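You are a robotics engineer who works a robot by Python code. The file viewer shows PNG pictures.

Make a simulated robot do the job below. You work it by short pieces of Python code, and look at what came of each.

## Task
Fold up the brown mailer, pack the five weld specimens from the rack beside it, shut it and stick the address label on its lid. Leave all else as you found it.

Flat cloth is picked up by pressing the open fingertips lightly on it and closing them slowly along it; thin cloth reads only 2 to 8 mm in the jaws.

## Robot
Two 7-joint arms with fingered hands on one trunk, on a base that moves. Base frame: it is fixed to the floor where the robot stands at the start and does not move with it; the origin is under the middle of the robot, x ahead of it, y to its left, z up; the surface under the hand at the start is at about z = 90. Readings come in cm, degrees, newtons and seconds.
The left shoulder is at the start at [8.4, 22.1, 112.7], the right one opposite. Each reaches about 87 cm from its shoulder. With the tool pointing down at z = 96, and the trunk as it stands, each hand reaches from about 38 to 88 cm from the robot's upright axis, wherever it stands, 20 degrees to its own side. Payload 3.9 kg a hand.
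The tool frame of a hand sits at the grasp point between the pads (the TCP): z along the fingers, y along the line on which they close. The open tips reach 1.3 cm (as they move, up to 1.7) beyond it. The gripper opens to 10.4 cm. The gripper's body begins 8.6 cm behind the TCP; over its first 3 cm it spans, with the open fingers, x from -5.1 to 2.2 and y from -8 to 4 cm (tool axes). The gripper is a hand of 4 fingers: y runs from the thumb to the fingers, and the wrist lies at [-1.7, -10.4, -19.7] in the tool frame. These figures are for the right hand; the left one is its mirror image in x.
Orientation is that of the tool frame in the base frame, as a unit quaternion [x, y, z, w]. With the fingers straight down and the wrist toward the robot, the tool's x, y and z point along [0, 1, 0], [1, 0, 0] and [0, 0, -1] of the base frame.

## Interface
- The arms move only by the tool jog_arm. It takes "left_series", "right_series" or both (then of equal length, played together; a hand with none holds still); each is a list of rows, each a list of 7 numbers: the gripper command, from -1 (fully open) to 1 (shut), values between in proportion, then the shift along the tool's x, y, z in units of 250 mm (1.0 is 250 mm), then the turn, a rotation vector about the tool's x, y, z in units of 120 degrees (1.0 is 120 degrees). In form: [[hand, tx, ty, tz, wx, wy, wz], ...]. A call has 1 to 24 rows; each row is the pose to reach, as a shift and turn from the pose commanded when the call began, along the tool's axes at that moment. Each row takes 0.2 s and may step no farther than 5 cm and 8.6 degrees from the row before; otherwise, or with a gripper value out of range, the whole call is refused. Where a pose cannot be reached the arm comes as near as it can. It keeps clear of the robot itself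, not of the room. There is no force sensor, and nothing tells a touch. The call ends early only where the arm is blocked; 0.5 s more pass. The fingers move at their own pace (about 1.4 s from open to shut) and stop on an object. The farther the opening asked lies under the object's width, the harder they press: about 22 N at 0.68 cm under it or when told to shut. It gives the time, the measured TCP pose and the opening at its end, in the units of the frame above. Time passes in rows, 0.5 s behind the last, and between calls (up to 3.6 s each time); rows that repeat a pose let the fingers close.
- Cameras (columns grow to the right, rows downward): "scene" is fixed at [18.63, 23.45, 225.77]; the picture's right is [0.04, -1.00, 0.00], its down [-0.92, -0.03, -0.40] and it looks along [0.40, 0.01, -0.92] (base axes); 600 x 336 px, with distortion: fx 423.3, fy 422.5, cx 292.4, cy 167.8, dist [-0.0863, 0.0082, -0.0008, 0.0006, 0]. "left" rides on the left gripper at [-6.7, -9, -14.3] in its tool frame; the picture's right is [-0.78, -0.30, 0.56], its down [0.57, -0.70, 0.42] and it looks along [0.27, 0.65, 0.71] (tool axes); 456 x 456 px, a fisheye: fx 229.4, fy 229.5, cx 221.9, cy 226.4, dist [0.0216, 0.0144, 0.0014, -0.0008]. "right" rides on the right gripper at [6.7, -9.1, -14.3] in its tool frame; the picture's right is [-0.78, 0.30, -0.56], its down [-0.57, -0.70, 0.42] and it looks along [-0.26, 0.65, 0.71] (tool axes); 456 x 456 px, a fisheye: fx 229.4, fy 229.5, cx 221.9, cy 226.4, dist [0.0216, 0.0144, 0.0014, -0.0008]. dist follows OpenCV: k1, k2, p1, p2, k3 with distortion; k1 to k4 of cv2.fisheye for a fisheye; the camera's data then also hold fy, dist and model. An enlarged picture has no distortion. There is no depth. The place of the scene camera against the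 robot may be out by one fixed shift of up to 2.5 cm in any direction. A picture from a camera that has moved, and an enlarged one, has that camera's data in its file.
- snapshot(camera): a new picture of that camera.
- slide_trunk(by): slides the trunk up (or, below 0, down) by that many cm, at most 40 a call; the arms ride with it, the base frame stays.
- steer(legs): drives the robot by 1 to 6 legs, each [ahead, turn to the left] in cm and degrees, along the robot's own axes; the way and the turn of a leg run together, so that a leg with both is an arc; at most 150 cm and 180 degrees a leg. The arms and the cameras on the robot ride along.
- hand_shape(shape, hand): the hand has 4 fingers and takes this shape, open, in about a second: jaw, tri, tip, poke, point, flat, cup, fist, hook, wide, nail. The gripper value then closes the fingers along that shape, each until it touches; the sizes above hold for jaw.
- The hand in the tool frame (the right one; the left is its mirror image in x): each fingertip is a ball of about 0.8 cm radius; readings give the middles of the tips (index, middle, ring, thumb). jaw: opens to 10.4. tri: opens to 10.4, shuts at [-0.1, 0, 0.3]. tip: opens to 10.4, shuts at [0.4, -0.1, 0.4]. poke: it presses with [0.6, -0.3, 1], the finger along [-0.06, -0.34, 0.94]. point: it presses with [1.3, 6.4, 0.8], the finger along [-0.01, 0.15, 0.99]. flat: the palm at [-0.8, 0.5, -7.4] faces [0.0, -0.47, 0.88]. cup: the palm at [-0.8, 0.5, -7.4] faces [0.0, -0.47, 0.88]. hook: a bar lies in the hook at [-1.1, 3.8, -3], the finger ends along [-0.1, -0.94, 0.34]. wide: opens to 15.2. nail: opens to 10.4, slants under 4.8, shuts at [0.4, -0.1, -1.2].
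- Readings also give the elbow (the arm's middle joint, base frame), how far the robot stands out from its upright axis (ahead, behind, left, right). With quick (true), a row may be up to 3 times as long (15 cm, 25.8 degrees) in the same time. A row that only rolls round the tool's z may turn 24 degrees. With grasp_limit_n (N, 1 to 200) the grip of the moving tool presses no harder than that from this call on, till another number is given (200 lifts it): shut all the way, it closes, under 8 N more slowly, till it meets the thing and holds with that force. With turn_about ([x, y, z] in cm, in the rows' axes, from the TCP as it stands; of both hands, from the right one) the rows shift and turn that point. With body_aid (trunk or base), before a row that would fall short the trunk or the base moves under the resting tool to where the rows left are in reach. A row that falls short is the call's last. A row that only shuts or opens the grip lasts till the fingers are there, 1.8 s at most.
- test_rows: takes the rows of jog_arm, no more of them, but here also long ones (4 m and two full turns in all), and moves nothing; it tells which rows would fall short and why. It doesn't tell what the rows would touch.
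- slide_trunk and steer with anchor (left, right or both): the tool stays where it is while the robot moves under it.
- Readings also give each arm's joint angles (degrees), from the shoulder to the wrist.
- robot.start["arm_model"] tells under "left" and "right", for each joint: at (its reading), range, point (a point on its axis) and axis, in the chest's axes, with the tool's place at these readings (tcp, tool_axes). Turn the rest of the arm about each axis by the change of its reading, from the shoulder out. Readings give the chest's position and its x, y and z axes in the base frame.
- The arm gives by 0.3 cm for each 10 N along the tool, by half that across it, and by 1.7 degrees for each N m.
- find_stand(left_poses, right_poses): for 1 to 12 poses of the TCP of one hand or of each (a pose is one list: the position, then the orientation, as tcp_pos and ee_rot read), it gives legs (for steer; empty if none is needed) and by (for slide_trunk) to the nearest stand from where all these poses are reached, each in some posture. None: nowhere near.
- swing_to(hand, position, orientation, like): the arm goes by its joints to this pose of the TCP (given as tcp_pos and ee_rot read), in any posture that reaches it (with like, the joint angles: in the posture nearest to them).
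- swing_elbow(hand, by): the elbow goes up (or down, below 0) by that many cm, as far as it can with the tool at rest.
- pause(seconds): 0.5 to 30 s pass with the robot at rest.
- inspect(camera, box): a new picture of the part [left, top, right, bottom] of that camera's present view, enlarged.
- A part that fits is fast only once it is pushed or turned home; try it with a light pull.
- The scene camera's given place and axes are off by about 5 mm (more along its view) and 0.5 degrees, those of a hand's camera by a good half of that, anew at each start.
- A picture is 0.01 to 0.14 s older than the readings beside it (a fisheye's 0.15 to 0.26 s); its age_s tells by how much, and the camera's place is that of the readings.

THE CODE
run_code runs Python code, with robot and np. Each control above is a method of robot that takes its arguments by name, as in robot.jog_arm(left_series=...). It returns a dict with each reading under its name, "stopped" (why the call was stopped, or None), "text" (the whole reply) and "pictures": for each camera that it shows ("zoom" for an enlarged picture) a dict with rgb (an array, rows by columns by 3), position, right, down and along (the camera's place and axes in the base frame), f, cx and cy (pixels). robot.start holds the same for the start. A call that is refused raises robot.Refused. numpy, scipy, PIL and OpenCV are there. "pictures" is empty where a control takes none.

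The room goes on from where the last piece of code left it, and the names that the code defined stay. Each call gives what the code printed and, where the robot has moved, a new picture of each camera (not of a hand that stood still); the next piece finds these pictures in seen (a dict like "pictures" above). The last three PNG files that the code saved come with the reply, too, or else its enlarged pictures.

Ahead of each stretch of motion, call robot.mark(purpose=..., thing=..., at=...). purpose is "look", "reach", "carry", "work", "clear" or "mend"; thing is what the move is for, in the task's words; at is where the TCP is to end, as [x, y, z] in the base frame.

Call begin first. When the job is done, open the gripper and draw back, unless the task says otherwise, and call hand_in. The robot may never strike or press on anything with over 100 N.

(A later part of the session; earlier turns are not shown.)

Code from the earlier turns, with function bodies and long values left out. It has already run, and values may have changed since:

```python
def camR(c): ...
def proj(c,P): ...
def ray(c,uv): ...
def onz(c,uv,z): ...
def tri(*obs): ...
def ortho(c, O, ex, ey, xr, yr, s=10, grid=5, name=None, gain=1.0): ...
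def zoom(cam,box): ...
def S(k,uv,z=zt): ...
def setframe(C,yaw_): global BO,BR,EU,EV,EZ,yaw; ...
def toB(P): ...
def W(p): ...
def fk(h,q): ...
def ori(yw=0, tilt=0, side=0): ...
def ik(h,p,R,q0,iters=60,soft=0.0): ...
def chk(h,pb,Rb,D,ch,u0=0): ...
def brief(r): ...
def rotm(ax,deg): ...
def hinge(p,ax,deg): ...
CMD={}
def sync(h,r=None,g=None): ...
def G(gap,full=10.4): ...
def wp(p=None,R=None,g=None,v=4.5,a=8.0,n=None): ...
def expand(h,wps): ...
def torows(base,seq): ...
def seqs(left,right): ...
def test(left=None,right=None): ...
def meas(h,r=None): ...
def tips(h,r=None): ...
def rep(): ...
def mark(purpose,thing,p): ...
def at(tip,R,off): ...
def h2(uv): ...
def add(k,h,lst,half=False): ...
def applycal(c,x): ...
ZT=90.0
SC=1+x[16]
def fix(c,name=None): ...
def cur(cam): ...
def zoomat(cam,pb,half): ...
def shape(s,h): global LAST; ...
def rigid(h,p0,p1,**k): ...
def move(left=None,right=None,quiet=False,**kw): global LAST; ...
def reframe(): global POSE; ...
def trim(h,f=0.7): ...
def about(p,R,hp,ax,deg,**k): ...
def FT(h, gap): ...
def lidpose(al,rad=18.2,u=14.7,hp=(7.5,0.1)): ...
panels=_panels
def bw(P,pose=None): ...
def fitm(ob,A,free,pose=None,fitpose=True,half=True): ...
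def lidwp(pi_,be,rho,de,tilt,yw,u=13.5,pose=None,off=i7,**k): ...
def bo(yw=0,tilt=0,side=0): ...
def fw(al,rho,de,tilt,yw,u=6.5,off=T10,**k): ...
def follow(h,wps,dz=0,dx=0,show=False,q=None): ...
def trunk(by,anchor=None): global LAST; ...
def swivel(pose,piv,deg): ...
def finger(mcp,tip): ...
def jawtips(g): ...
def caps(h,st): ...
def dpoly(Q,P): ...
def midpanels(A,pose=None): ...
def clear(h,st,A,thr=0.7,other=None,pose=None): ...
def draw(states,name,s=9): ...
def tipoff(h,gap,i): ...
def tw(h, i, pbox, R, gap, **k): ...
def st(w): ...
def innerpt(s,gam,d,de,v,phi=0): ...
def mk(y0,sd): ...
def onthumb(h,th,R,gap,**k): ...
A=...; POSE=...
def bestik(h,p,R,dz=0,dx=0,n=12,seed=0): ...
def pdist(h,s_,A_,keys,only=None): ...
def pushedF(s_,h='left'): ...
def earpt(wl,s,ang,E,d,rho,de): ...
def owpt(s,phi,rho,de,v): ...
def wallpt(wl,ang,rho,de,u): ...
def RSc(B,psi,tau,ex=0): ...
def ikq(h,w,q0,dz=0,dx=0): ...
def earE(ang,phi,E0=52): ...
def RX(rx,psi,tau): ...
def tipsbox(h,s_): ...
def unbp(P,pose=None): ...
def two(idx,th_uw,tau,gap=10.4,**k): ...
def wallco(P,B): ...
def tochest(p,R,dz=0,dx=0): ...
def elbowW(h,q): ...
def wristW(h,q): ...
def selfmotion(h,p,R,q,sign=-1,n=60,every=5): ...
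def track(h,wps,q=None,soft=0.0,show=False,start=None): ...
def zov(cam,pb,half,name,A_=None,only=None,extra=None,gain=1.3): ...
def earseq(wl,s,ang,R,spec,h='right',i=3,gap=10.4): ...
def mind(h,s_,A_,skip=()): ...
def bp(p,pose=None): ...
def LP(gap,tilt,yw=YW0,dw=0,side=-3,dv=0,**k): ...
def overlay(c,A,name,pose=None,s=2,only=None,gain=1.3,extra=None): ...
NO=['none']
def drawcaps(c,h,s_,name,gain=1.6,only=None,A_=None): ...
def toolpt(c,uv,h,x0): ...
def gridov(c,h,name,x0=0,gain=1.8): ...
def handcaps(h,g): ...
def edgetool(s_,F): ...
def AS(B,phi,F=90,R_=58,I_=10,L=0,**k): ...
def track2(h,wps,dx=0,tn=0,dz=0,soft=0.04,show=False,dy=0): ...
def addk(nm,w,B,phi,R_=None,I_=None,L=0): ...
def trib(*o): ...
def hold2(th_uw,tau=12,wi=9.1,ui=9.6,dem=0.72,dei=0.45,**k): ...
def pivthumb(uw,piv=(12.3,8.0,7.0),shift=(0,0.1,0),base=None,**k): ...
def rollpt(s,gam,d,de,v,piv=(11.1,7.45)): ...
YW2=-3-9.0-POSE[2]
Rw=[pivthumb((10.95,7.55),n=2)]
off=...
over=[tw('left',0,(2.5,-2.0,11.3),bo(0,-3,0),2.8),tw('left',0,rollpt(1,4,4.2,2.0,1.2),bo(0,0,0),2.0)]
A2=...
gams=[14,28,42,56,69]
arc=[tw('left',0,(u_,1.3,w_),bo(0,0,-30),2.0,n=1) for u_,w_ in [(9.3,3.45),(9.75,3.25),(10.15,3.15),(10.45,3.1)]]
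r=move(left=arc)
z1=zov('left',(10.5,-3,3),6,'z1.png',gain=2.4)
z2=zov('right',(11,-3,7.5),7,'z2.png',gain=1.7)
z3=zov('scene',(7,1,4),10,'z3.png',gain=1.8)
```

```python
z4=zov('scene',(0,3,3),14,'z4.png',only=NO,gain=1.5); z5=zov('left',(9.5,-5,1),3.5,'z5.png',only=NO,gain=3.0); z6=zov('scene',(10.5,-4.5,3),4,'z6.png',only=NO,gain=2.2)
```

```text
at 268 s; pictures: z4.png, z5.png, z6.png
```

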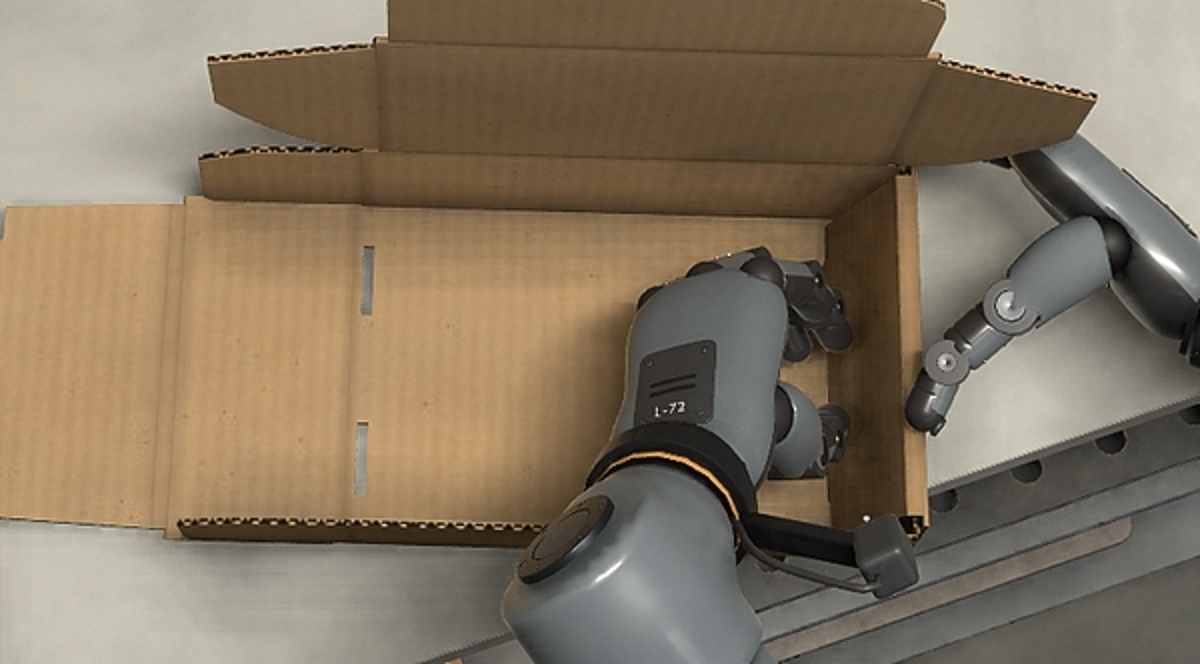

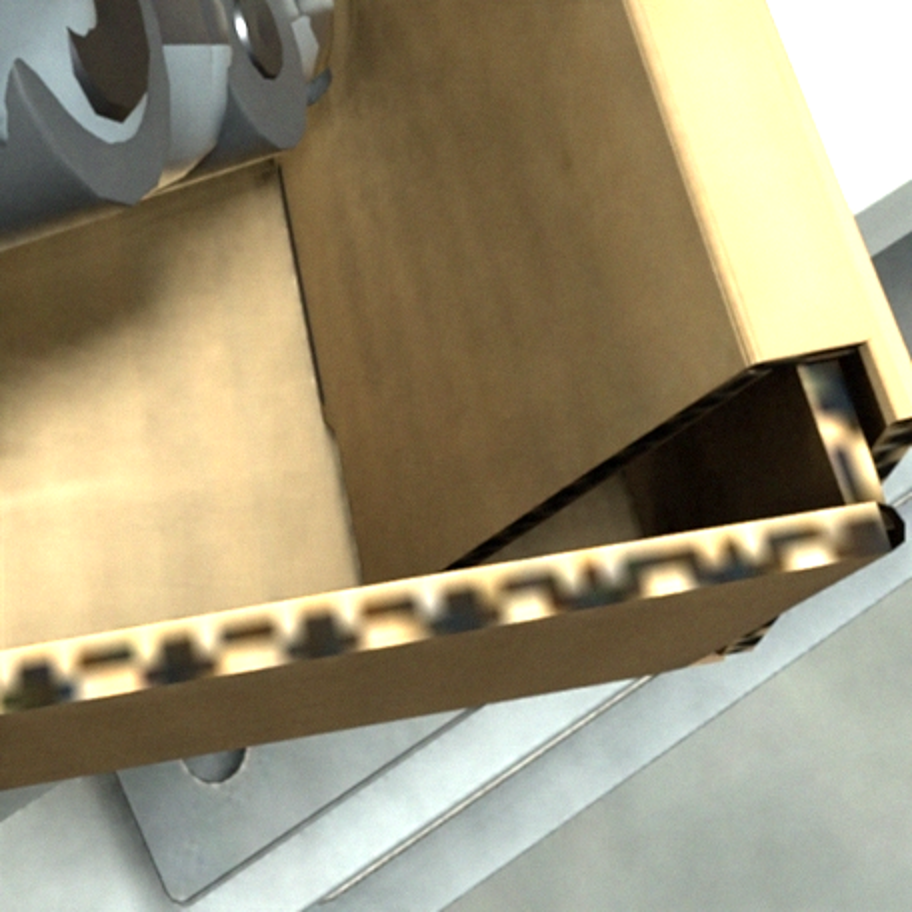

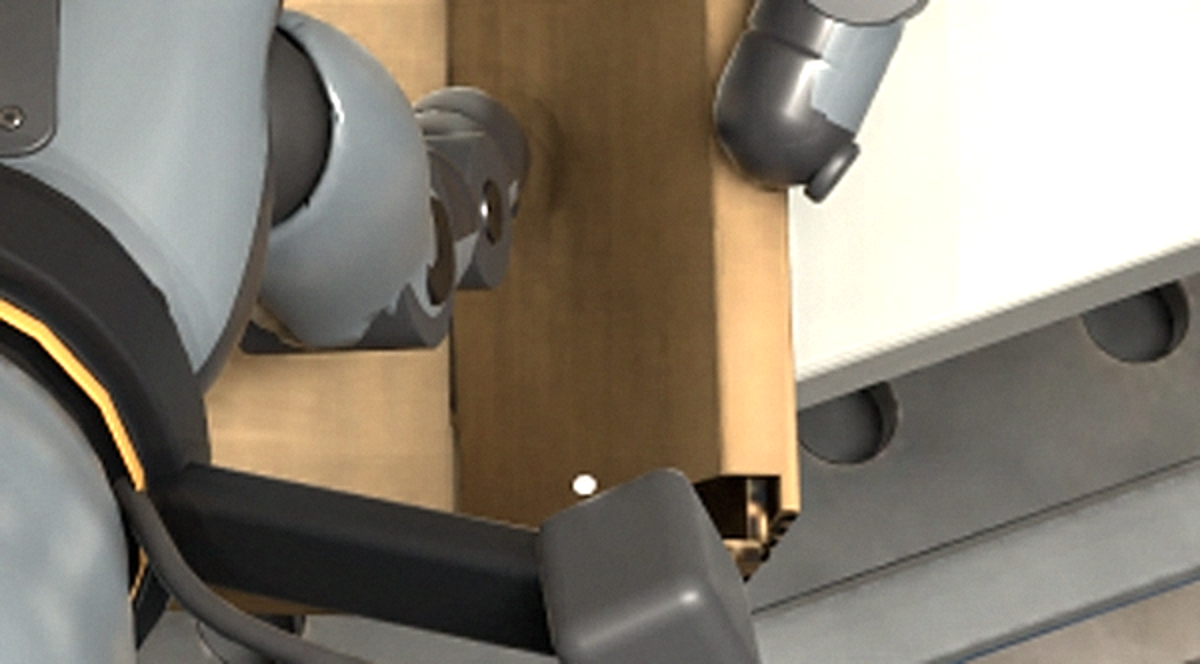

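```python
ob=[(z4,'slotl1',None,(367,281)),(z4,'slotl-1',None,(361,458)),(z4,'Ol',2,(186,197)),(z4,'Ol',1,(165,539)),(z4,'Il',2,(5,207)),(z4,'EFl',2,(178,524)),(z4,'EBl',2,(199,159)),(z4,'B',2,(893,164)),
    (z5,'F',2,(876,504)),(z2,'F',2,(368,619)),(z2,'Or',0,(646,668)),(z5,'Or',0,(722,655)),(z2,'Or',1,(386,596)),(z6,'Or',1,(786,510)),(z4,'Dl',4,(208,62)),(z4,'Dr',4,(1096,100))]
ps,A2=fitm(ob,A,['F','B','Or','L','Dr'],pose=[-2,5,-20])
POSE[:]=ps; A.update(A2)
for nm,o in [('I crease front',[(z5,(750,365)),(z6,(720,476)),(z2,(389,541))]),('R crease front',[(z5,(864,343)),(z6,(779,475))]),('tab front end',[(z5,(326,424)),(z6,(453,424))]),('Or top corner',[(z5,(890,423)),(z6,(783,512)),(z2,(386,596))])]:
    print(nm,*trib(*o))
print('tab on base',np.round(unbp(toB(onz(z5,h2((326,424)),ZT+0.2))-[0,0,ZT]),2),np.round(unbp(toB(onz(z6,h2((453,424)),ZT+0.2))-[0,0,ZT]),2))
print(np.round(unbp(tips('left')),2),np.round(unbp(tips('right')),2),np.round(tipsbox('left',CMD['left']),2),np.round(tipsbox('right',CMD['right']),2))
overlay(z5,dict(A,Ir=72),'z5.png',gain=3); overlay(z4,dict(A,Ir=72),'z4.png')
```

```text
pose [ -1.33   4.53 -20.5 ] {'F': 85.7, 'B': 87.7, 'Or': 89.8, 'L': 3.4, 'Dr': 4.6} res [0.06 0.14 0.05 0.05 0.02 0.32 0.28 0.55 0.31 0.24 0.18 0.2  0.23 0.08 0.06 0.11]
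I crease front [10.93 -7.06  7.65] [0.17, 0.06, 0.15]
R crease front [11.83 -6.72  6.5 ] [0.06, 0.06]
tab front end [ 8.55 -5.48  2.29] [0.04, 0.04]
Or top corner [11.61 -7.47  7.65] [0.2, 0.1, 0.16]
tab on base [ 8.6  -4.99  0.2 ] [ 8.83 -5.03  0.2 ]
[[ 8.7   1.3   3.67]
 [ 6.99  1.03  2.8 ]
 [ 5.15  0.71  2.11]
 [ 8.5  -2.44  3.26]] [[ 7.13  8.59  9.24]
 [ 7.45  9.28  7.05]
 [ 8.38  9.56  4.75]
 [11.59 -2.75  8.23]] [[ 9.49  1.27  3.1 ]
 [ 7.89  1.03  2.14]
 [ 5.99  0.74  1.51]
 [ 9.29 -2.37  2.8 ]] [[ 7.03  9.    9.07]
 [ 7.46  9.2   6.84]
 [ 8.32  9.52  4.6 ]
 [10.68 -2.29  7.55]]
at 268 s; pictures: z5.png, z4.png
```

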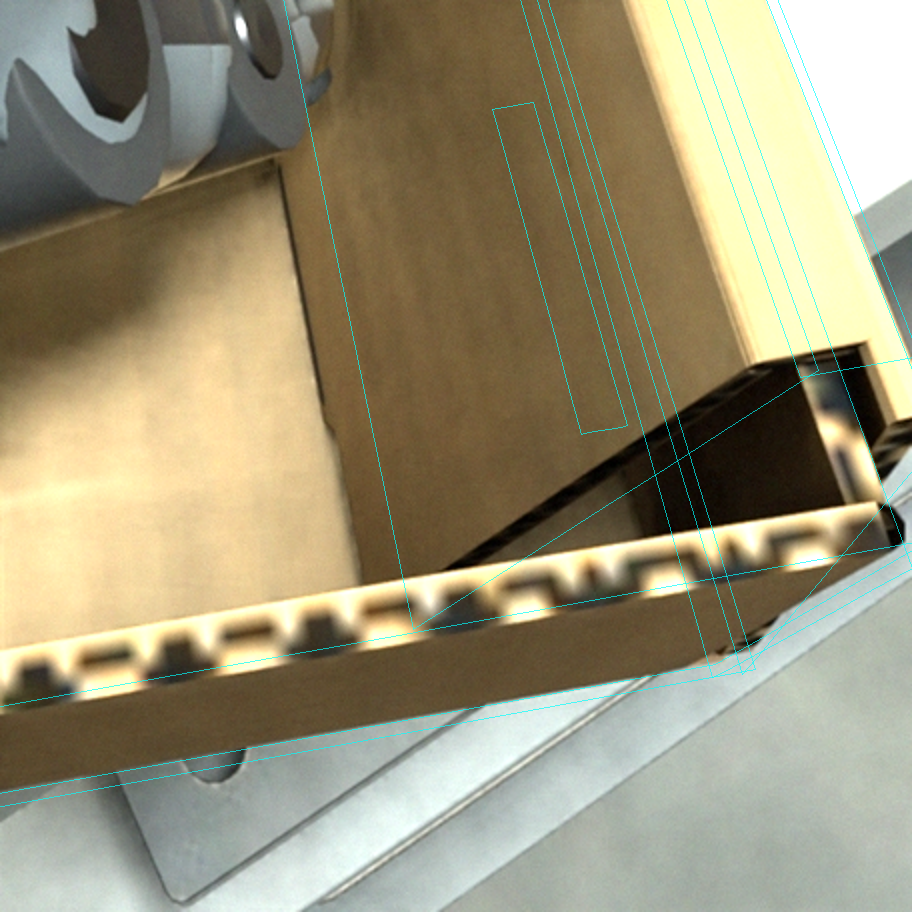

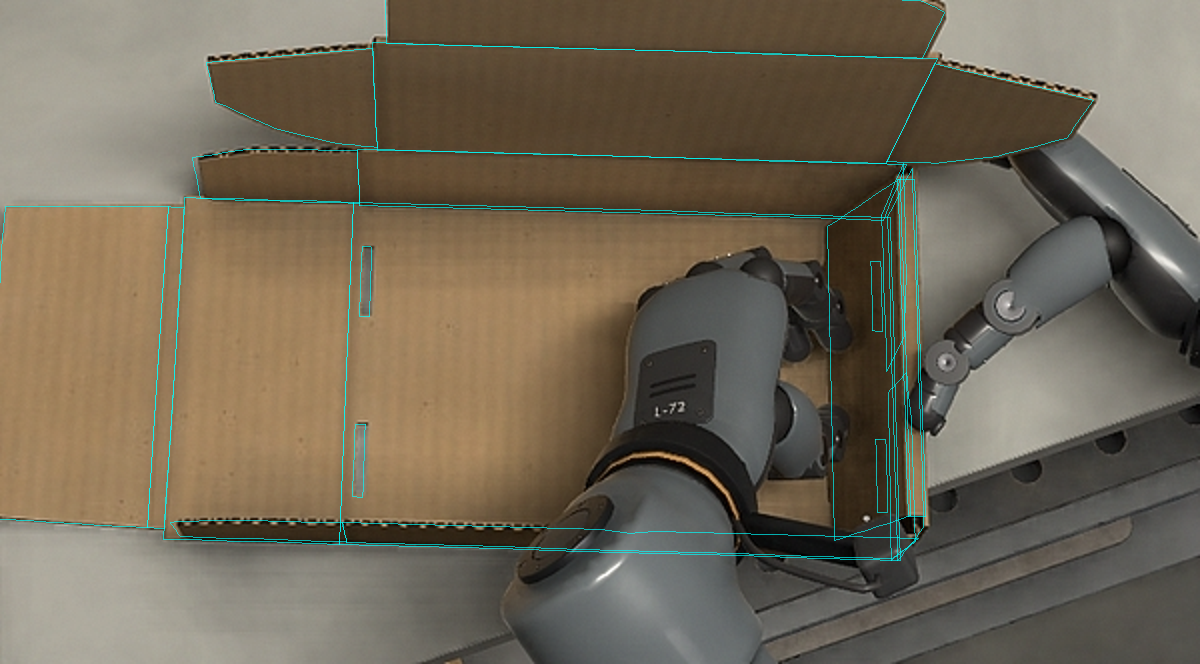

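```python
Rb=rotm([0,0,1],POSE[2])
def orthob(c,w,xr,yr,s=40,grid=1,name='o.png',gain=1.4):
    O=W(bp((0,0,0))+[0,0,ZT+w]); ex=BR@Rb@np.array([SC,0,0]); ey=BR@Rb@np.array([0,SC,0]); return ortho(c,O,ex,ey,xr,yr,s=s,grid=grid,name=name,gain=gain)
z7=zoomat('scene',bp((-19.5,0,0)),8.5); orthob(z7,0.2,(-29,-9),(-8.5,8.5),s=50,name='o1.png')
z8=zov('scene',(-26,3.5,0),3.5,'z8.png',only=NO,gain=1.5)
```

```text
at 268 s; pictures: o1.png, z8.png
```

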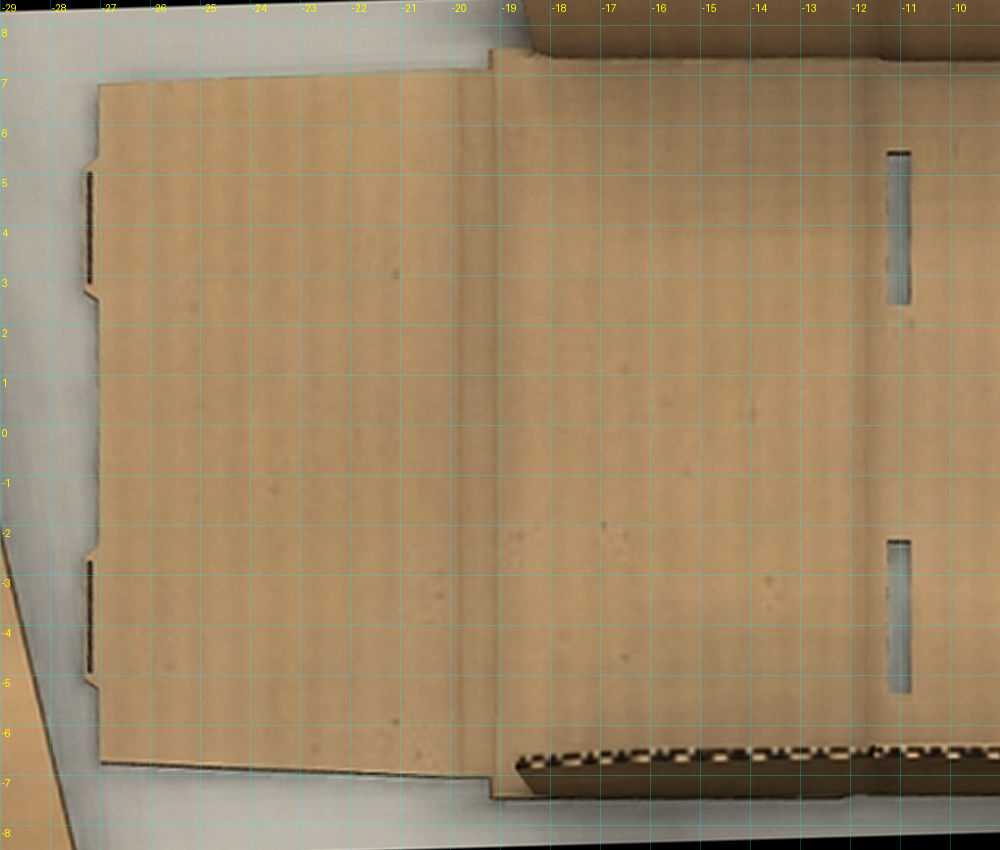

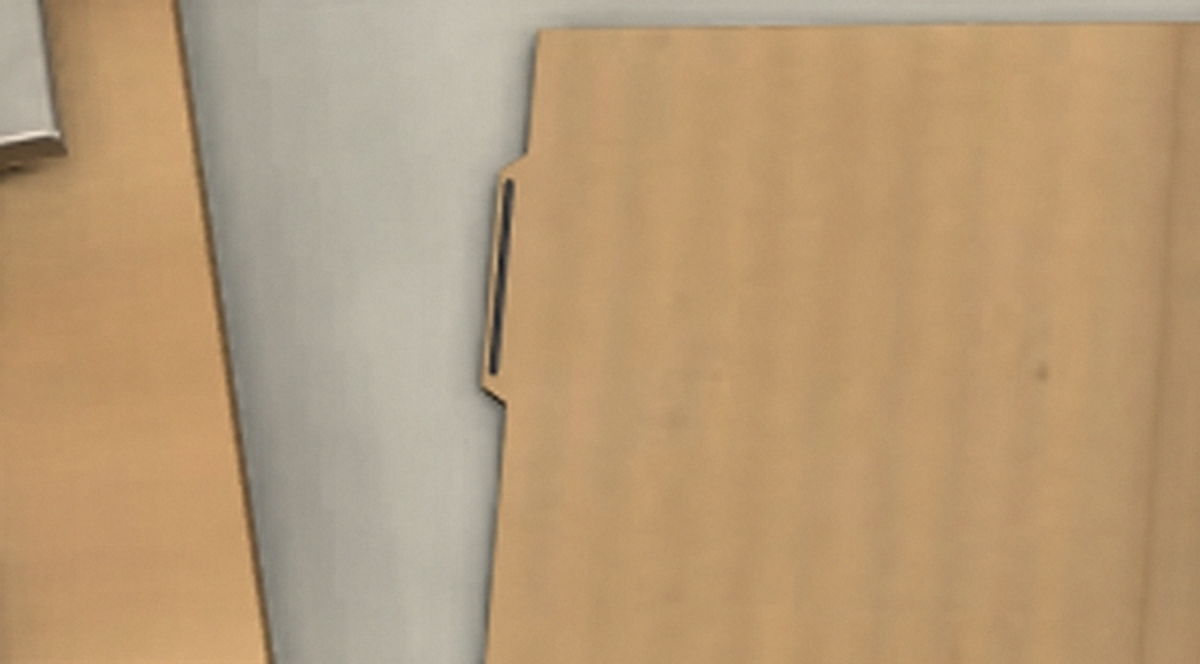

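```python
A.update(Rr=90,Ir=30)
PV=(11.0,7.5)
back=[wp(CMD['left'][0]+Rb@np.array([-1.0,0,0.7]),n=1),tw('left',0,(7.4,1.1,5.4),bo(6,-4,-24),2.0,n=1),tw('left',0,(6.2,0.6,8.2),bo(3,-10,-18),2.0,n=1),tw('left',0,(5.7,-0.2,8.6),bo(0,-16,-13),4.2,n=1),tw('left',0,(5.6,-1.6,8.0),bo(0,-18,-10),6.6,n=1),wp(n=1)]
gams=[28,42,55,66]
down=[tw('left',0,rollpt(1,g,5.4,0.8,-2.0,PV),bo(0,t,-12),6.6,n=1) for g,t in zip(gams,(-16,-13,-10,-10))]
for s_ in expand('left',back): print(np.round(tipsbox('left',s_)[[0,3]],1).tolist(),clear('left',s_,dict(A,Ir=60,F=85),0.6,other=CMD['right']))
for g,w in zip(gams,down): print(g,np.round(tipsbox('left',st(w))[[0,2,3]],1).tolist(),clear('left',st(w),dict(A,Ir=g,F=85),0.8,other=CMD['right']))
for gap in (5.2,4.8,4.4):
    for u_,w_ in [(8.2,2.85),(10.3,3.0)]:
        w=tw('left',0,(u_,-2.0,w_),bo(0,-10,-12),gap); print(gap,u_,pushedF(st(w)),clear('left',st(w),dict(A,Ir=90 if u_>10 else 66,F=90),0.8,other=CMD['right']))
r=test(left=back+down); print(track2('left',back+down))
```

```text
[[8.5, 1.3, 3.8], [8.3, -2.4, 3.5]] thT/Ir:-0.5 idxT/Ir:-0.5 midT/Ir:0.4
[[8.0, 1.2, 4.6], [7.6, -2.5, 4.4]] idxT/Ir:0.4 thT/Ir:0.6
[[7.4, 1.1, 5.4], [6.9, -2.5, 5.4]] 
[[6.8, 0.9, 6.8], [6.2, -2.7, 7.0]] 
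[[6.2, 0.6, 8.2], [5.4, -2.9, 8.6]] 
[[5.9, 0.2, 8.4], [4.9, -4.3, 9.3]] 
[[5.7, -0.2, 8.6], [4.4, -5.7, 10.1]] 
[[5.6, -1.6, 8.0], [4.1, -9.3, 10.5]] 
[[5.6, -1.6, 8.0], [4.1, -9.3, 10.5]] 
28 [[5.9, -2.0, 5.7], [1.6, -1.9, 5.2], [4.4, -9.8, 7.8]] idxT/Ir:-0.1 midT/Ir:0.5 thT/F:0.8
42 [[6.5, -2.0, 4.5], [2.2, -1.9, 4.0], [5.0, -9.9, 6.2]] idxT/Ir:-0.0
55 [[7.2, -2.0, 3.5], [3.0, -1.9, 3.0], [5.9, -10.0, 4.9]] idxT/Ir:-0.0 thM/F:0.8
66 [[8.1, -2.0, 2.9], [3.8, -1.9, 2.4], [6.8, -10.0, 4.2]] idxT/Ir:-0.0 thM/F:0.6 idxM/Ir:0.7
5.2 8.2 89.0 idxT/Ir:-0.2 thM/F:0.2 thT/F:0.2 thI/F:0.4 idxM/Ir:0.5 thK/F:0.7
5.2 10.3 88.5 idxT/Ir:-0.1 idxM/Ir:0.0 thM/F:0.2 thT/F:0.2 idxT/EFr:0.3 thI/F:0.4 idxP/Ir:0.4 idxM/EFr:0.4 idxP/o_thT:0.5
4.8 8.2 92.5 thT/F:-0.2 idxT/Ir:-0.2 thM/F:-0.1 thI/F:0.1 idxM/Ir:0.5 thK/F:0.6
4.8 10.3 92.5 thT/F:-0.2 idxT/Ir:-0.1 thM/F:-0.1 idxM/Ir:0.0 thI/F:0.1 idxT/EFr:0.3 idxP/Ir:0.4 idxM/EFr:0.4 idxP/Rr:0.6
4.4 8.2 99.0 thT/F:-0.5 thM/F:-0.4 thI/F:-0.3 idxT/Ir:-0.2 idxM/Ir:0.5 thK/F:0.5
4.4 10.3 98.5 thT/F:-0.5 thM/F:-0.4 thI/F:-0.3 idxT/Ir:-0.1 idxM/Ir:0.0 idxT/EFr:0.3 idxP/Ir:0.4 idxM/EFr:0.4 idxP/Rr:0.6
13 rows: every row is in reach
left fingertips at the last pose, as now bent (base frame): [[46.1, 6.6, 93.3], [46.1, 8.4, 93.0], [46.2, 10.5, 92.9], [42.5, 7.6, 93.9]]
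[37, 39, 40, 39, 38, 38, 38, 34, 30, 30, 33, 33, 33, 34]
at 268 s; pictures: scene
```

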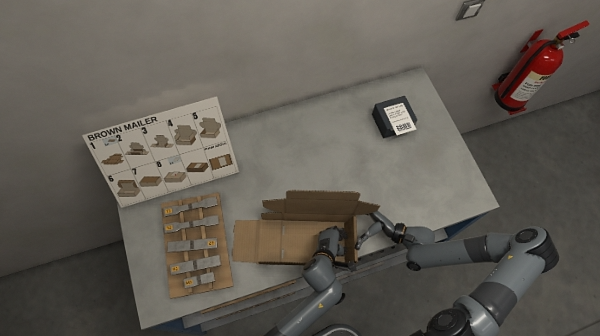

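```python
for w_ in back+down:
    print(np.round(tipsbox('left',[w_['p'] if w_['p'] is not None else CMD['left'][0], w_['R'] if w_['R'] is not None else CMD['left'][1], w_['g'] if w_['g'] is not None else CMD['left'][2]]),2).tolist(), w_['g'], w_['v'])
rep()
```

```text
[[8.5, 1.27, 3.79], [6.9, 1.03, 2.84], [5.0, 0.74, 2.21], [8.3, -2.37, 3.49]] None 4.5
[[7.4, 1.1, 5.4], [5.7, 0.92, 4.62], [3.73, 0.74, 4.19], [6.91, -2.53, 5.4]] 0.6153846153846154 4.5
[[6.2, 0.6, 8.2], [4.42, 0.5, 7.6], [2.41, 0.47, 7.38], [5.41, -2.94, 8.65]] 0.6153846153846154 4.5
[[5.7, -0.2, 8.6], [3.77, -0.21, 8.13], [1.65, -0.09, 8.06], [4.44, -5.69, 10.07]] 0.1923076923076923 4.5
[[5.6, -1.6, 8.0], [3.54, -1.61, 7.62], [1.3, -1.48, 7.63], [4.14, -9.28, 10.47]] -0.26923076923076916 4.5
[[9.49, 1.27, 3.1], [7.89, 1.03, 2.14], [5.99, 0.74, 1.51], [9.29, -2.37, 2.8]] None 4.5
[[5.86, -2.0, 5.67], [3.81, -2.01, 5.22], [1.57, -1.89, 5.15], [4.37, -9.77, 7.82]] -0.26923076923076916 4.5
[[6.45, -2.0, 4.48], [4.4, -2.0, 4.03], [2.17, -1.91, 3.97], [5.05, -9.88, 6.23]] -0.26923076923076916 4.5
[[7.25, -2.0, 3.54], [5.2, -2.0, 3.08], [2.96, -1.93, 3.02], [5.93, -9.98, 4.88]] -0.26923076923076916 4.5
[[8.07, -2.0, 2.89], [6.02, -2.0, 2.44], [3.79, -1.93, 2.38], [6.76, -9.98, 4.24]] -0.26923076923076916 4.5
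t 267.5
 left p[6.05 1.08 3.64] err[-0.78  0.28  0.57] rot[ 0.98 -0.15  1.3 ] gap 2.03 q[29, 15, -68, 103, 10, -55, 74]
    tool tips [[-0.86, 1.82, 0.46], [1.09, 1.83, 0.35], [3.07, 1.82, 0.01], [0.05, -1.87, 0.34]]
    box tips [[7.35, 2.69, 3.7], [5.64, 3.04, 2.82], [3.78, 3.39, 2.13], [5.84, -0.77, 3.29]]
 right p[8.7  4.76 8.22] err[0.11 0.2  0.38] rot[-1.72  0.24  0.6 ] gap 9.83 q[33, 91, -90, 121, 79, 43, 66]
    tool tips [[1.19, 5.34, 0.46], [-1.07, 5.9, 0.43], [-3.55, 5.91, -0.04], [0.0, -6.9, -0.52]]
    box tips [[8.43, 10.13, 9.31], [8.98, 10.66, 7.11], [9.96, 10.6, 4.79], [8.65, -2.16, 8.3]]
at 268 s; pictures: none, as the robot has not moved
```

```python
print(back[-1])
zov('scene',(0,3,3),32,'a.png',only=['NO'])
c=cur('left'); overlay(c,None,'b.png')
c=cur('right'); overlay(c,None,'c.png')
```

```text
{'p': None, 'R': None, 'g': None, 'v': 4.5, 'a': 8.0, 'n': 1}
at 268 s; pictures: a.png, b.png, c.png
```

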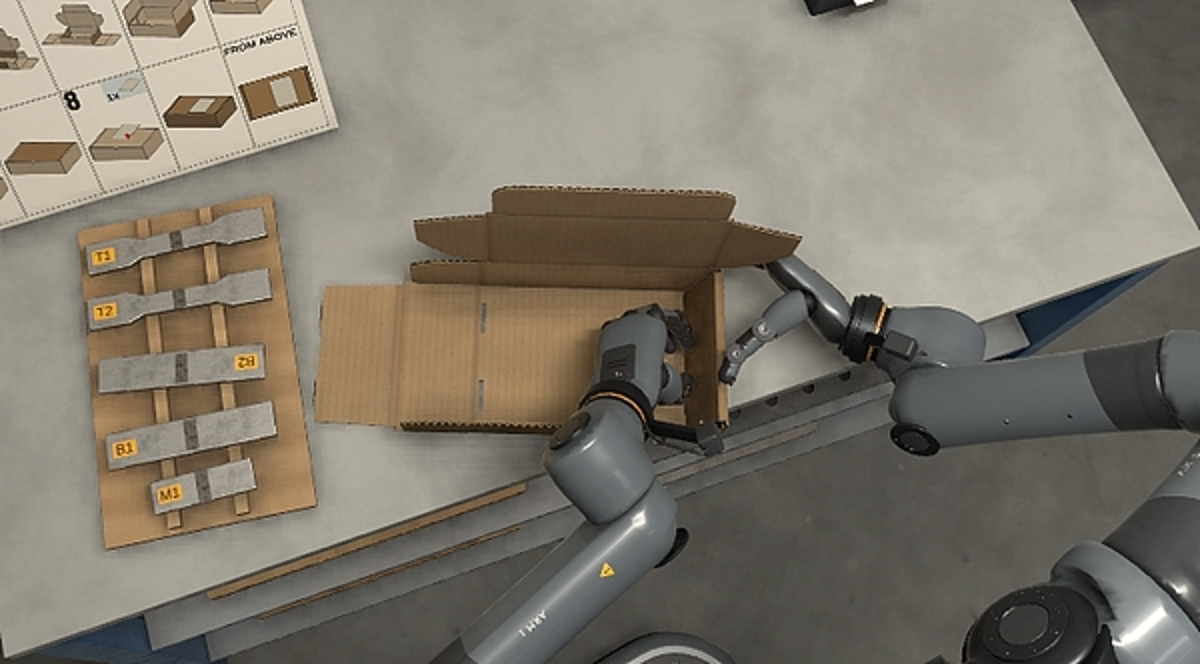

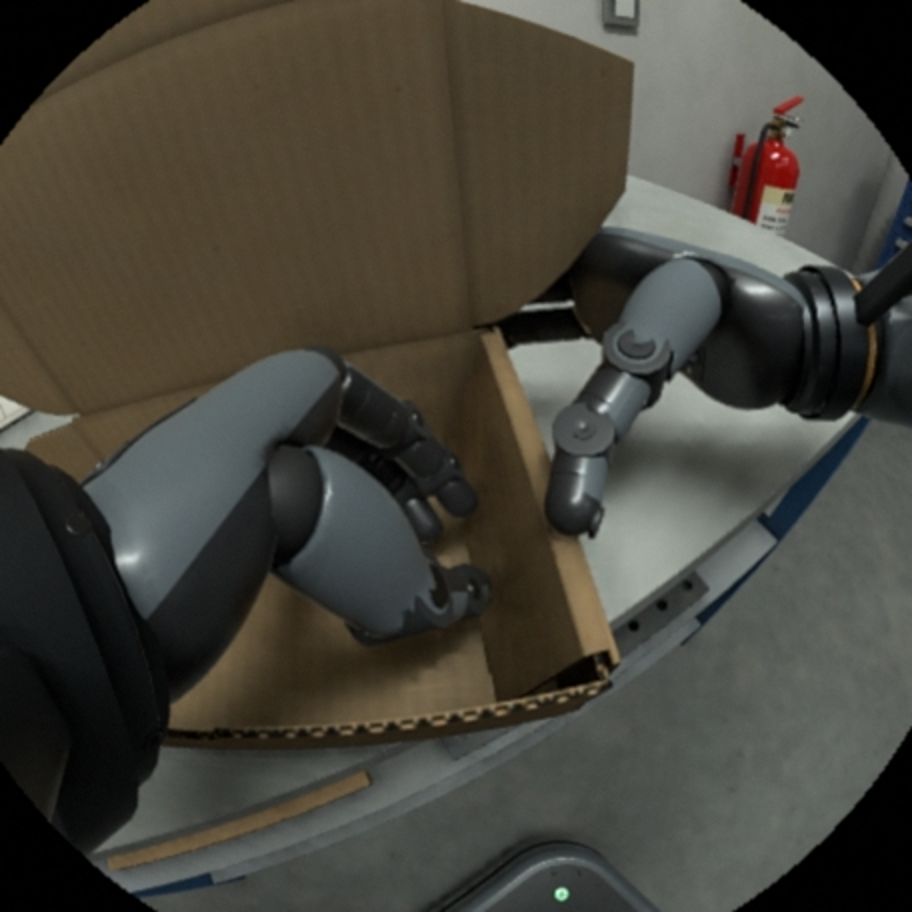

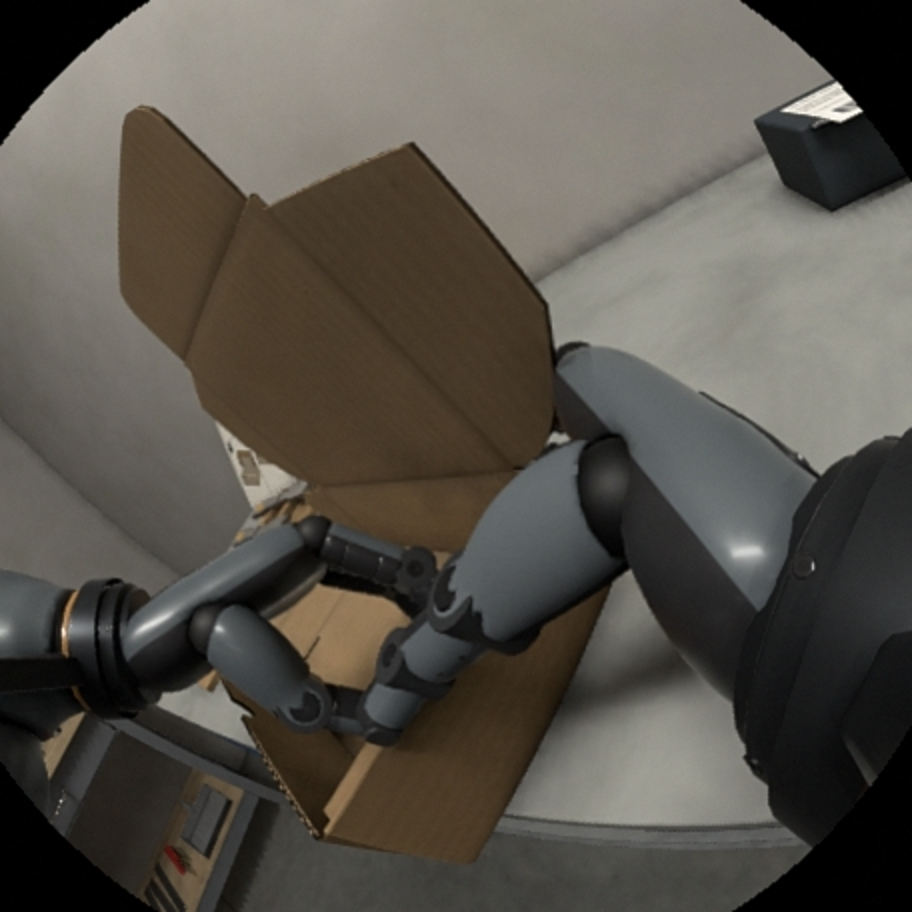

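```python
mark('mend','mailer right inner wall',down[-1]['p'])
move(left=back+down)
print(np.round(unbp(tips('left')),2).tolist(), np.round(unbp(tips('right')),2).tolist())
zs=zov('scene',(0,3,3),26,'a.png',A_=dict(A,Ir=66))
cl=cur('left'); overlay(cl,dict(A,Ir=66),'b.png')
cr=cur('right'); overlay(cr,dict(A,Ir=66),'c.png')
```

```text
t 270.7
 left p[ 3.02 -3.4   4.06] err[-0.03  0.1   0.27] rot[0.4  0.2  0.19] gap 6.51 q[41, 18, -73, 110, 26, -75, 64]
    tool tips [[-1.04, 3.99, 0.45], [1.1, 4.1, 0.41], [3.25, 4.12, 0.03], [0.05, -4.24, 0.25]]
    box tips [[5.53, -0.21, 3.18], [3.6, 0.62, 2.77], [1.59, 1.46, 2.69], [1.42, -7.31, 4.51]]
 right p[8.47 4.59 8.22] err[-0.11  0.03  0.38] rot[-1.74  0.49  0.25] gap 9.89 q[33, 91, -90, 122, 80, 43, 64]
    tool tips [[1.08, 4.93, 0.51], [-1.07, 5.9, 0.43], [-3.55, 5.91, -0.04], [-0.07, -6.95, -0.4]]
    box tips [[8.18, 9.56, 9.19], [8.79, 10.49, 7.11], [9.76, 10.42, 4.78], [8.27, -2.37, 8.21]]
[[8.02, -2.03, 3.15], [5.94, -1.92, 2.74], [3.78, -1.84, 2.67], [6.67, -10.04, 4.47]] [[7.09, 7.97, 9.12], [7.33, 9.05, 7.05], [8.26, 9.32, 4.74], [11.32, -3.08, 8.14]]
at 271 s; pictures: scene, left, a.png, b.png, c.png
```

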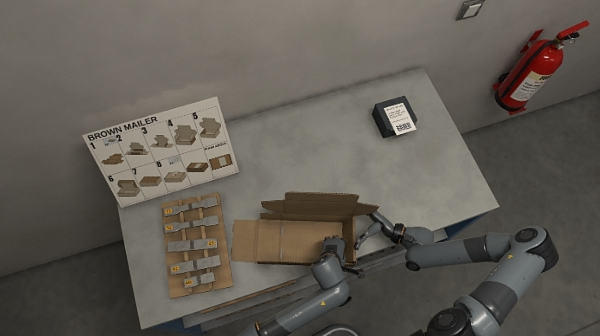

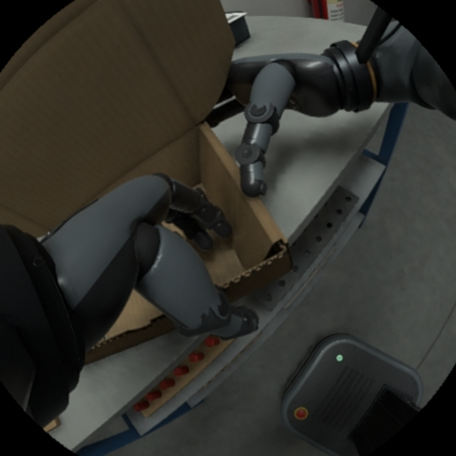

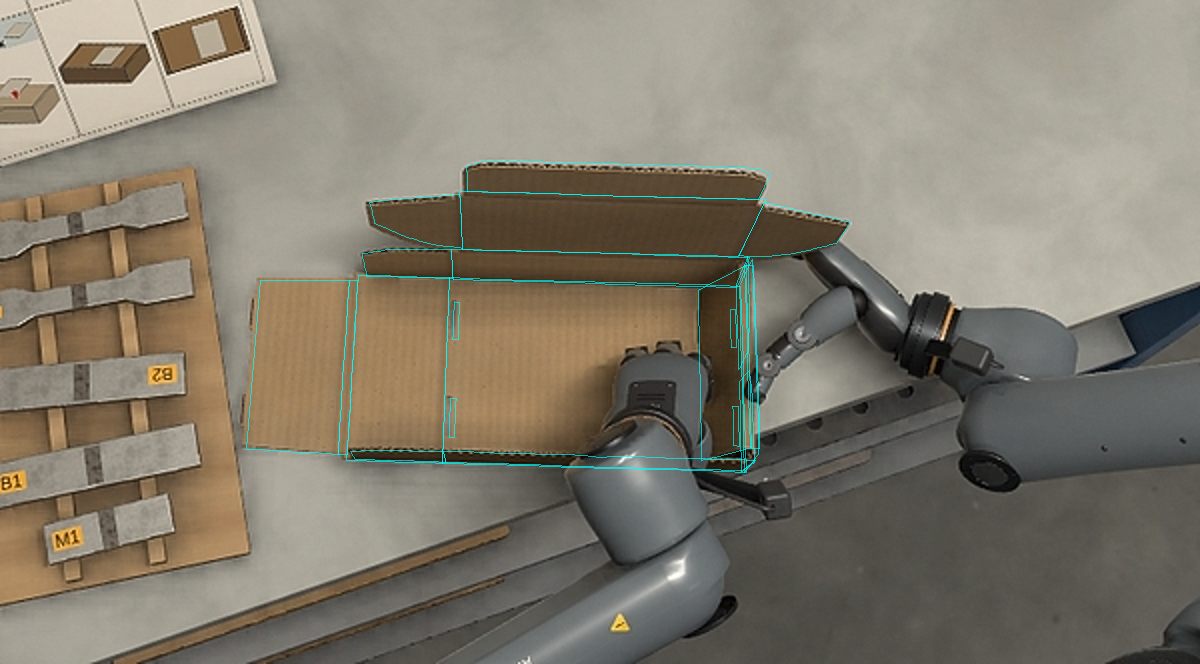

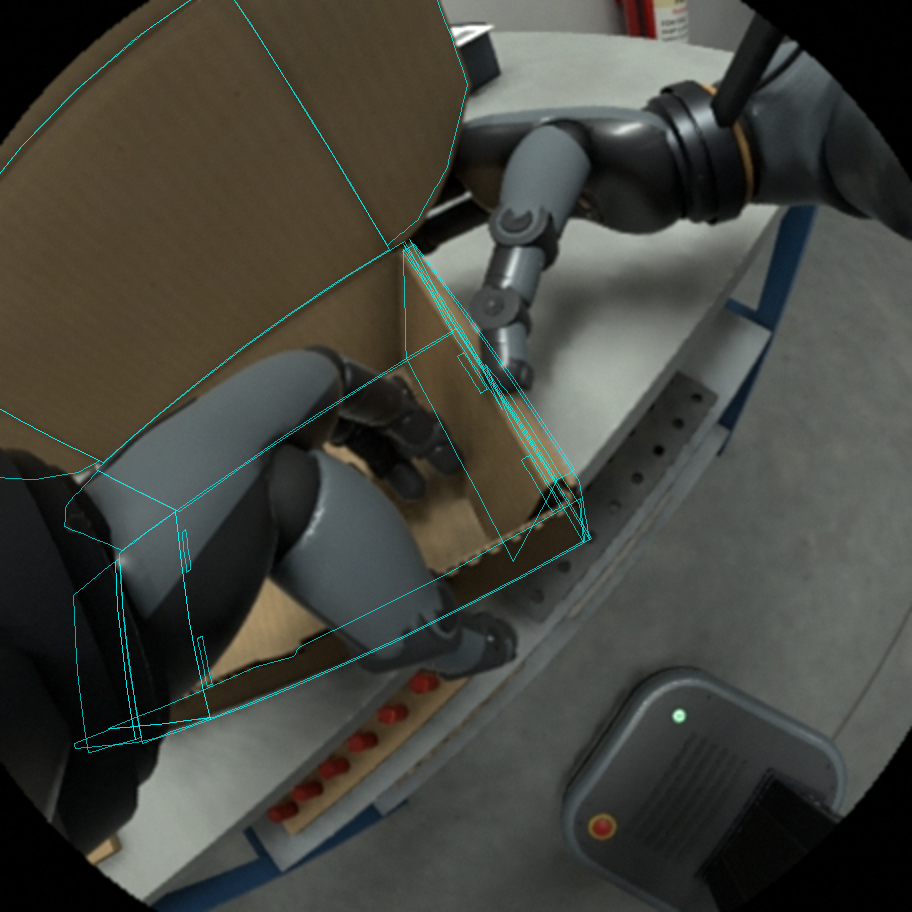

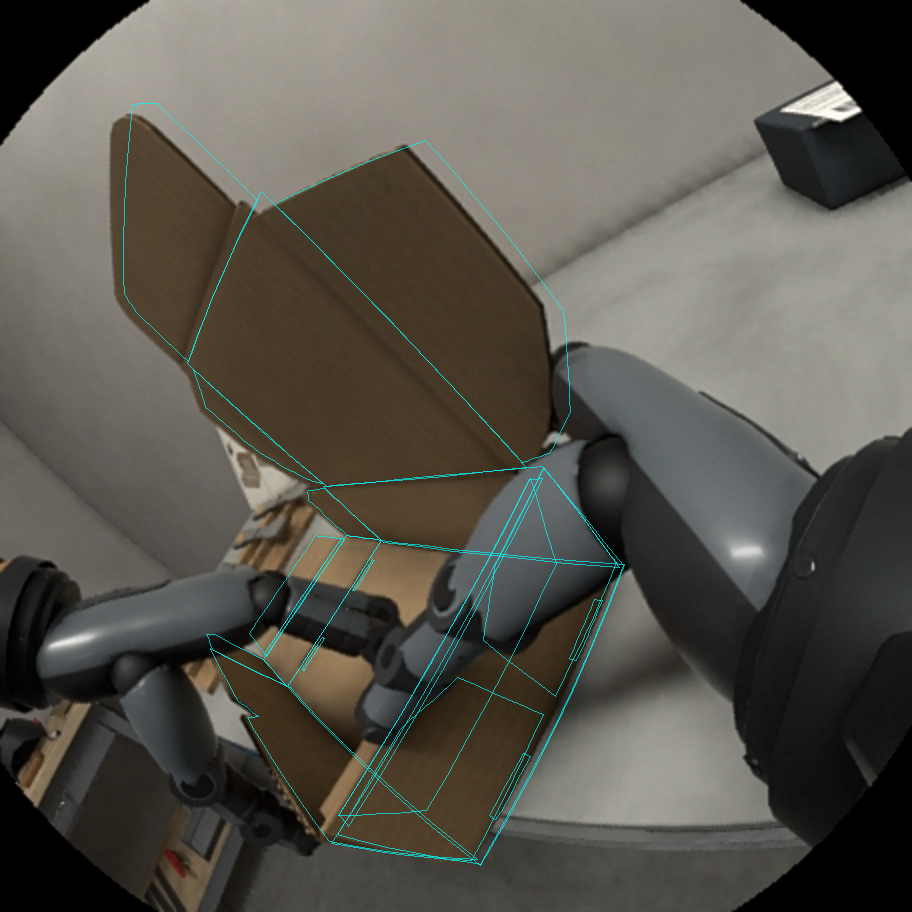

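```python
z1=zov('scene',(0,1,3),17,'a.png',A_=dict(A,Ir=66),only=['NO'])
z2=zov('left',(10,-2,4),8,'b.png',A_=dict(A,Ir=66),only=['NO'],gain=1.8)
z3=zov('right',(11,-4,5),7,'c.png',A_=dict(A,Ir=66),only=['NO'],gain=1.8)
for k,P in panels(dict(A,Ir=66)).items(): print(k,np.round(P,2).tolist())
```

```text
base [[-11.8, -7.45, 0.2], [11.8, -7.45, 0.2], [11.8, 7.45, 0.2], [-11.8, 7.45, 0.2]]
F [[-11.5, -7.35, 0.11], [11.5, -7.35, 0.11], [11.5, -7.9, 7.44], [1.1, -7.9, 7.44], [0.0, -7.83, 6.44], [-1.1, -7.9, 7.44], [-11.5, -7.9, 7.44]]
B [[-11.5, 7.35, 0.1], [11.5, 7.35, 0.1], [11.5, 7.64, 7.4], [-11.5, 7.64, 7.4]]
L [[-10.65, 7.64, 7.44], [10.65, 7.64, 7.44], [10.65, 7.37, 21.74], [-10.65, 7.37, 21.74]]
T [[-10.1, 7.37, 21.74], [10.1, 7.37, 21.74], [10.1, 7.27, 27.14], [9.0, 7.24, 28.44], [-9.0, 7.24, 28.44], [-10.1, 7.27, 27.14]]
EFr [[11.4, -7.47, 0.35], [11.4, -0.49, 0.87], [11.4, -0.89, 6.26], [11.4, -3.38, 7.33], [11.4, -7.99, 7.23]]
EBr [[11.4, 7.46, 0.35], [11.4, 0.47, 0.63], [11.4, 0.68, 6.03], [11.4, 3.13, 7.18], [11.4, 7.74, 7.24]]
Or [[11.7, -7.45, 0.1], [11.73, -7.45, 7.5], [11.73, 7.45, 7.5], [11.7, 7.45, 0.1]]
Rr [[11.83, -7.0, 7.4], [11.13, -7.0, 7.4], [11.13, 7.0, 7.4], [11.83, 7.0, 7.4]]
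Ir [[11.22, -7.0, 7.46], [8.29, -6.8, 0.94], [8.29, 6.8, 0.94], [11.22, 7.0, 7.46]]
Dr [[10.64, 7.64, 7.74], [12.54, 7.48, 8.24], [14.83, 7.26, 10.14], [17.02, 7.02, 13.53], [17.07, 6.91, 18.73], [10.64, 7.38, 21.09]]
slotr1 [[10.9, 2.35, 0.2], [11.33, 2.35, 0.2], [11.33, 5.45, 0.2], [10.9, 5.45, 0.2]]
slotr-1 [[10.9, -2.35, 0.2], [11.33, -2.35, 0.2], [11.33, -5.45, 0.2], [10.9, -5.45, 0.2]]
EFl [[-11.5, -7.37, 0.36], [-18.5, -7.37, 0.36], [-18.5, -7.77, 5.74], [-16.1, -7.87, 6.99], [-11.5, -7.89, 7.24]]
EBl [[-11.5, 7.36, 0.35], [-18.5, 7.36, 0.35], [-18.5, 7.58, 5.75], [-16.1, 7.63, 7.0], [-11.5, 7.64, 7.25]]
Ol [[-11.8, -7.45, 0.2], [-19.2, -7.45, 0.2], [-19.2, 7.45, 0.2], [-11.8, 7.45, 0.2]]
Rl [[-19.2, -7.0, 0.2], [-19.9, -7.0, 0.2], [-19.9, 7.0, 0.2], [-19.2, 7.0, 0.2]]
Il [[-19.9, -7.0, 0.2], [-27.05, -6.8, 0.2], [-27.05, 6.8, 0.2], [-19.9, 7.0, 0.2]]
Dl [[-10.65, 7.64, 7.74], [-12.55, 7.63, 8.24], [-14.85, 7.59, 10.14], [-17.05, 7.53, 13.54], [-17.1, 7.43, 18.74], [-10.65, 7.38, 21.09]]
slotl1 [[-10.9, 2.35, 0.2], [-11.33, 2.35, 0.2], [-11.33, 5.45, 0.2], [-10.9, 5.45, 0.2]]
slotl-1 [[-10.9, -2.35, 0.2], [-11.33, -2.35, 0.2], [-11.33, -5.45, 0.2], [-10.9, -5.45, 0.2]]
at 271 s; pictures: a.png, b.png, c.png
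```

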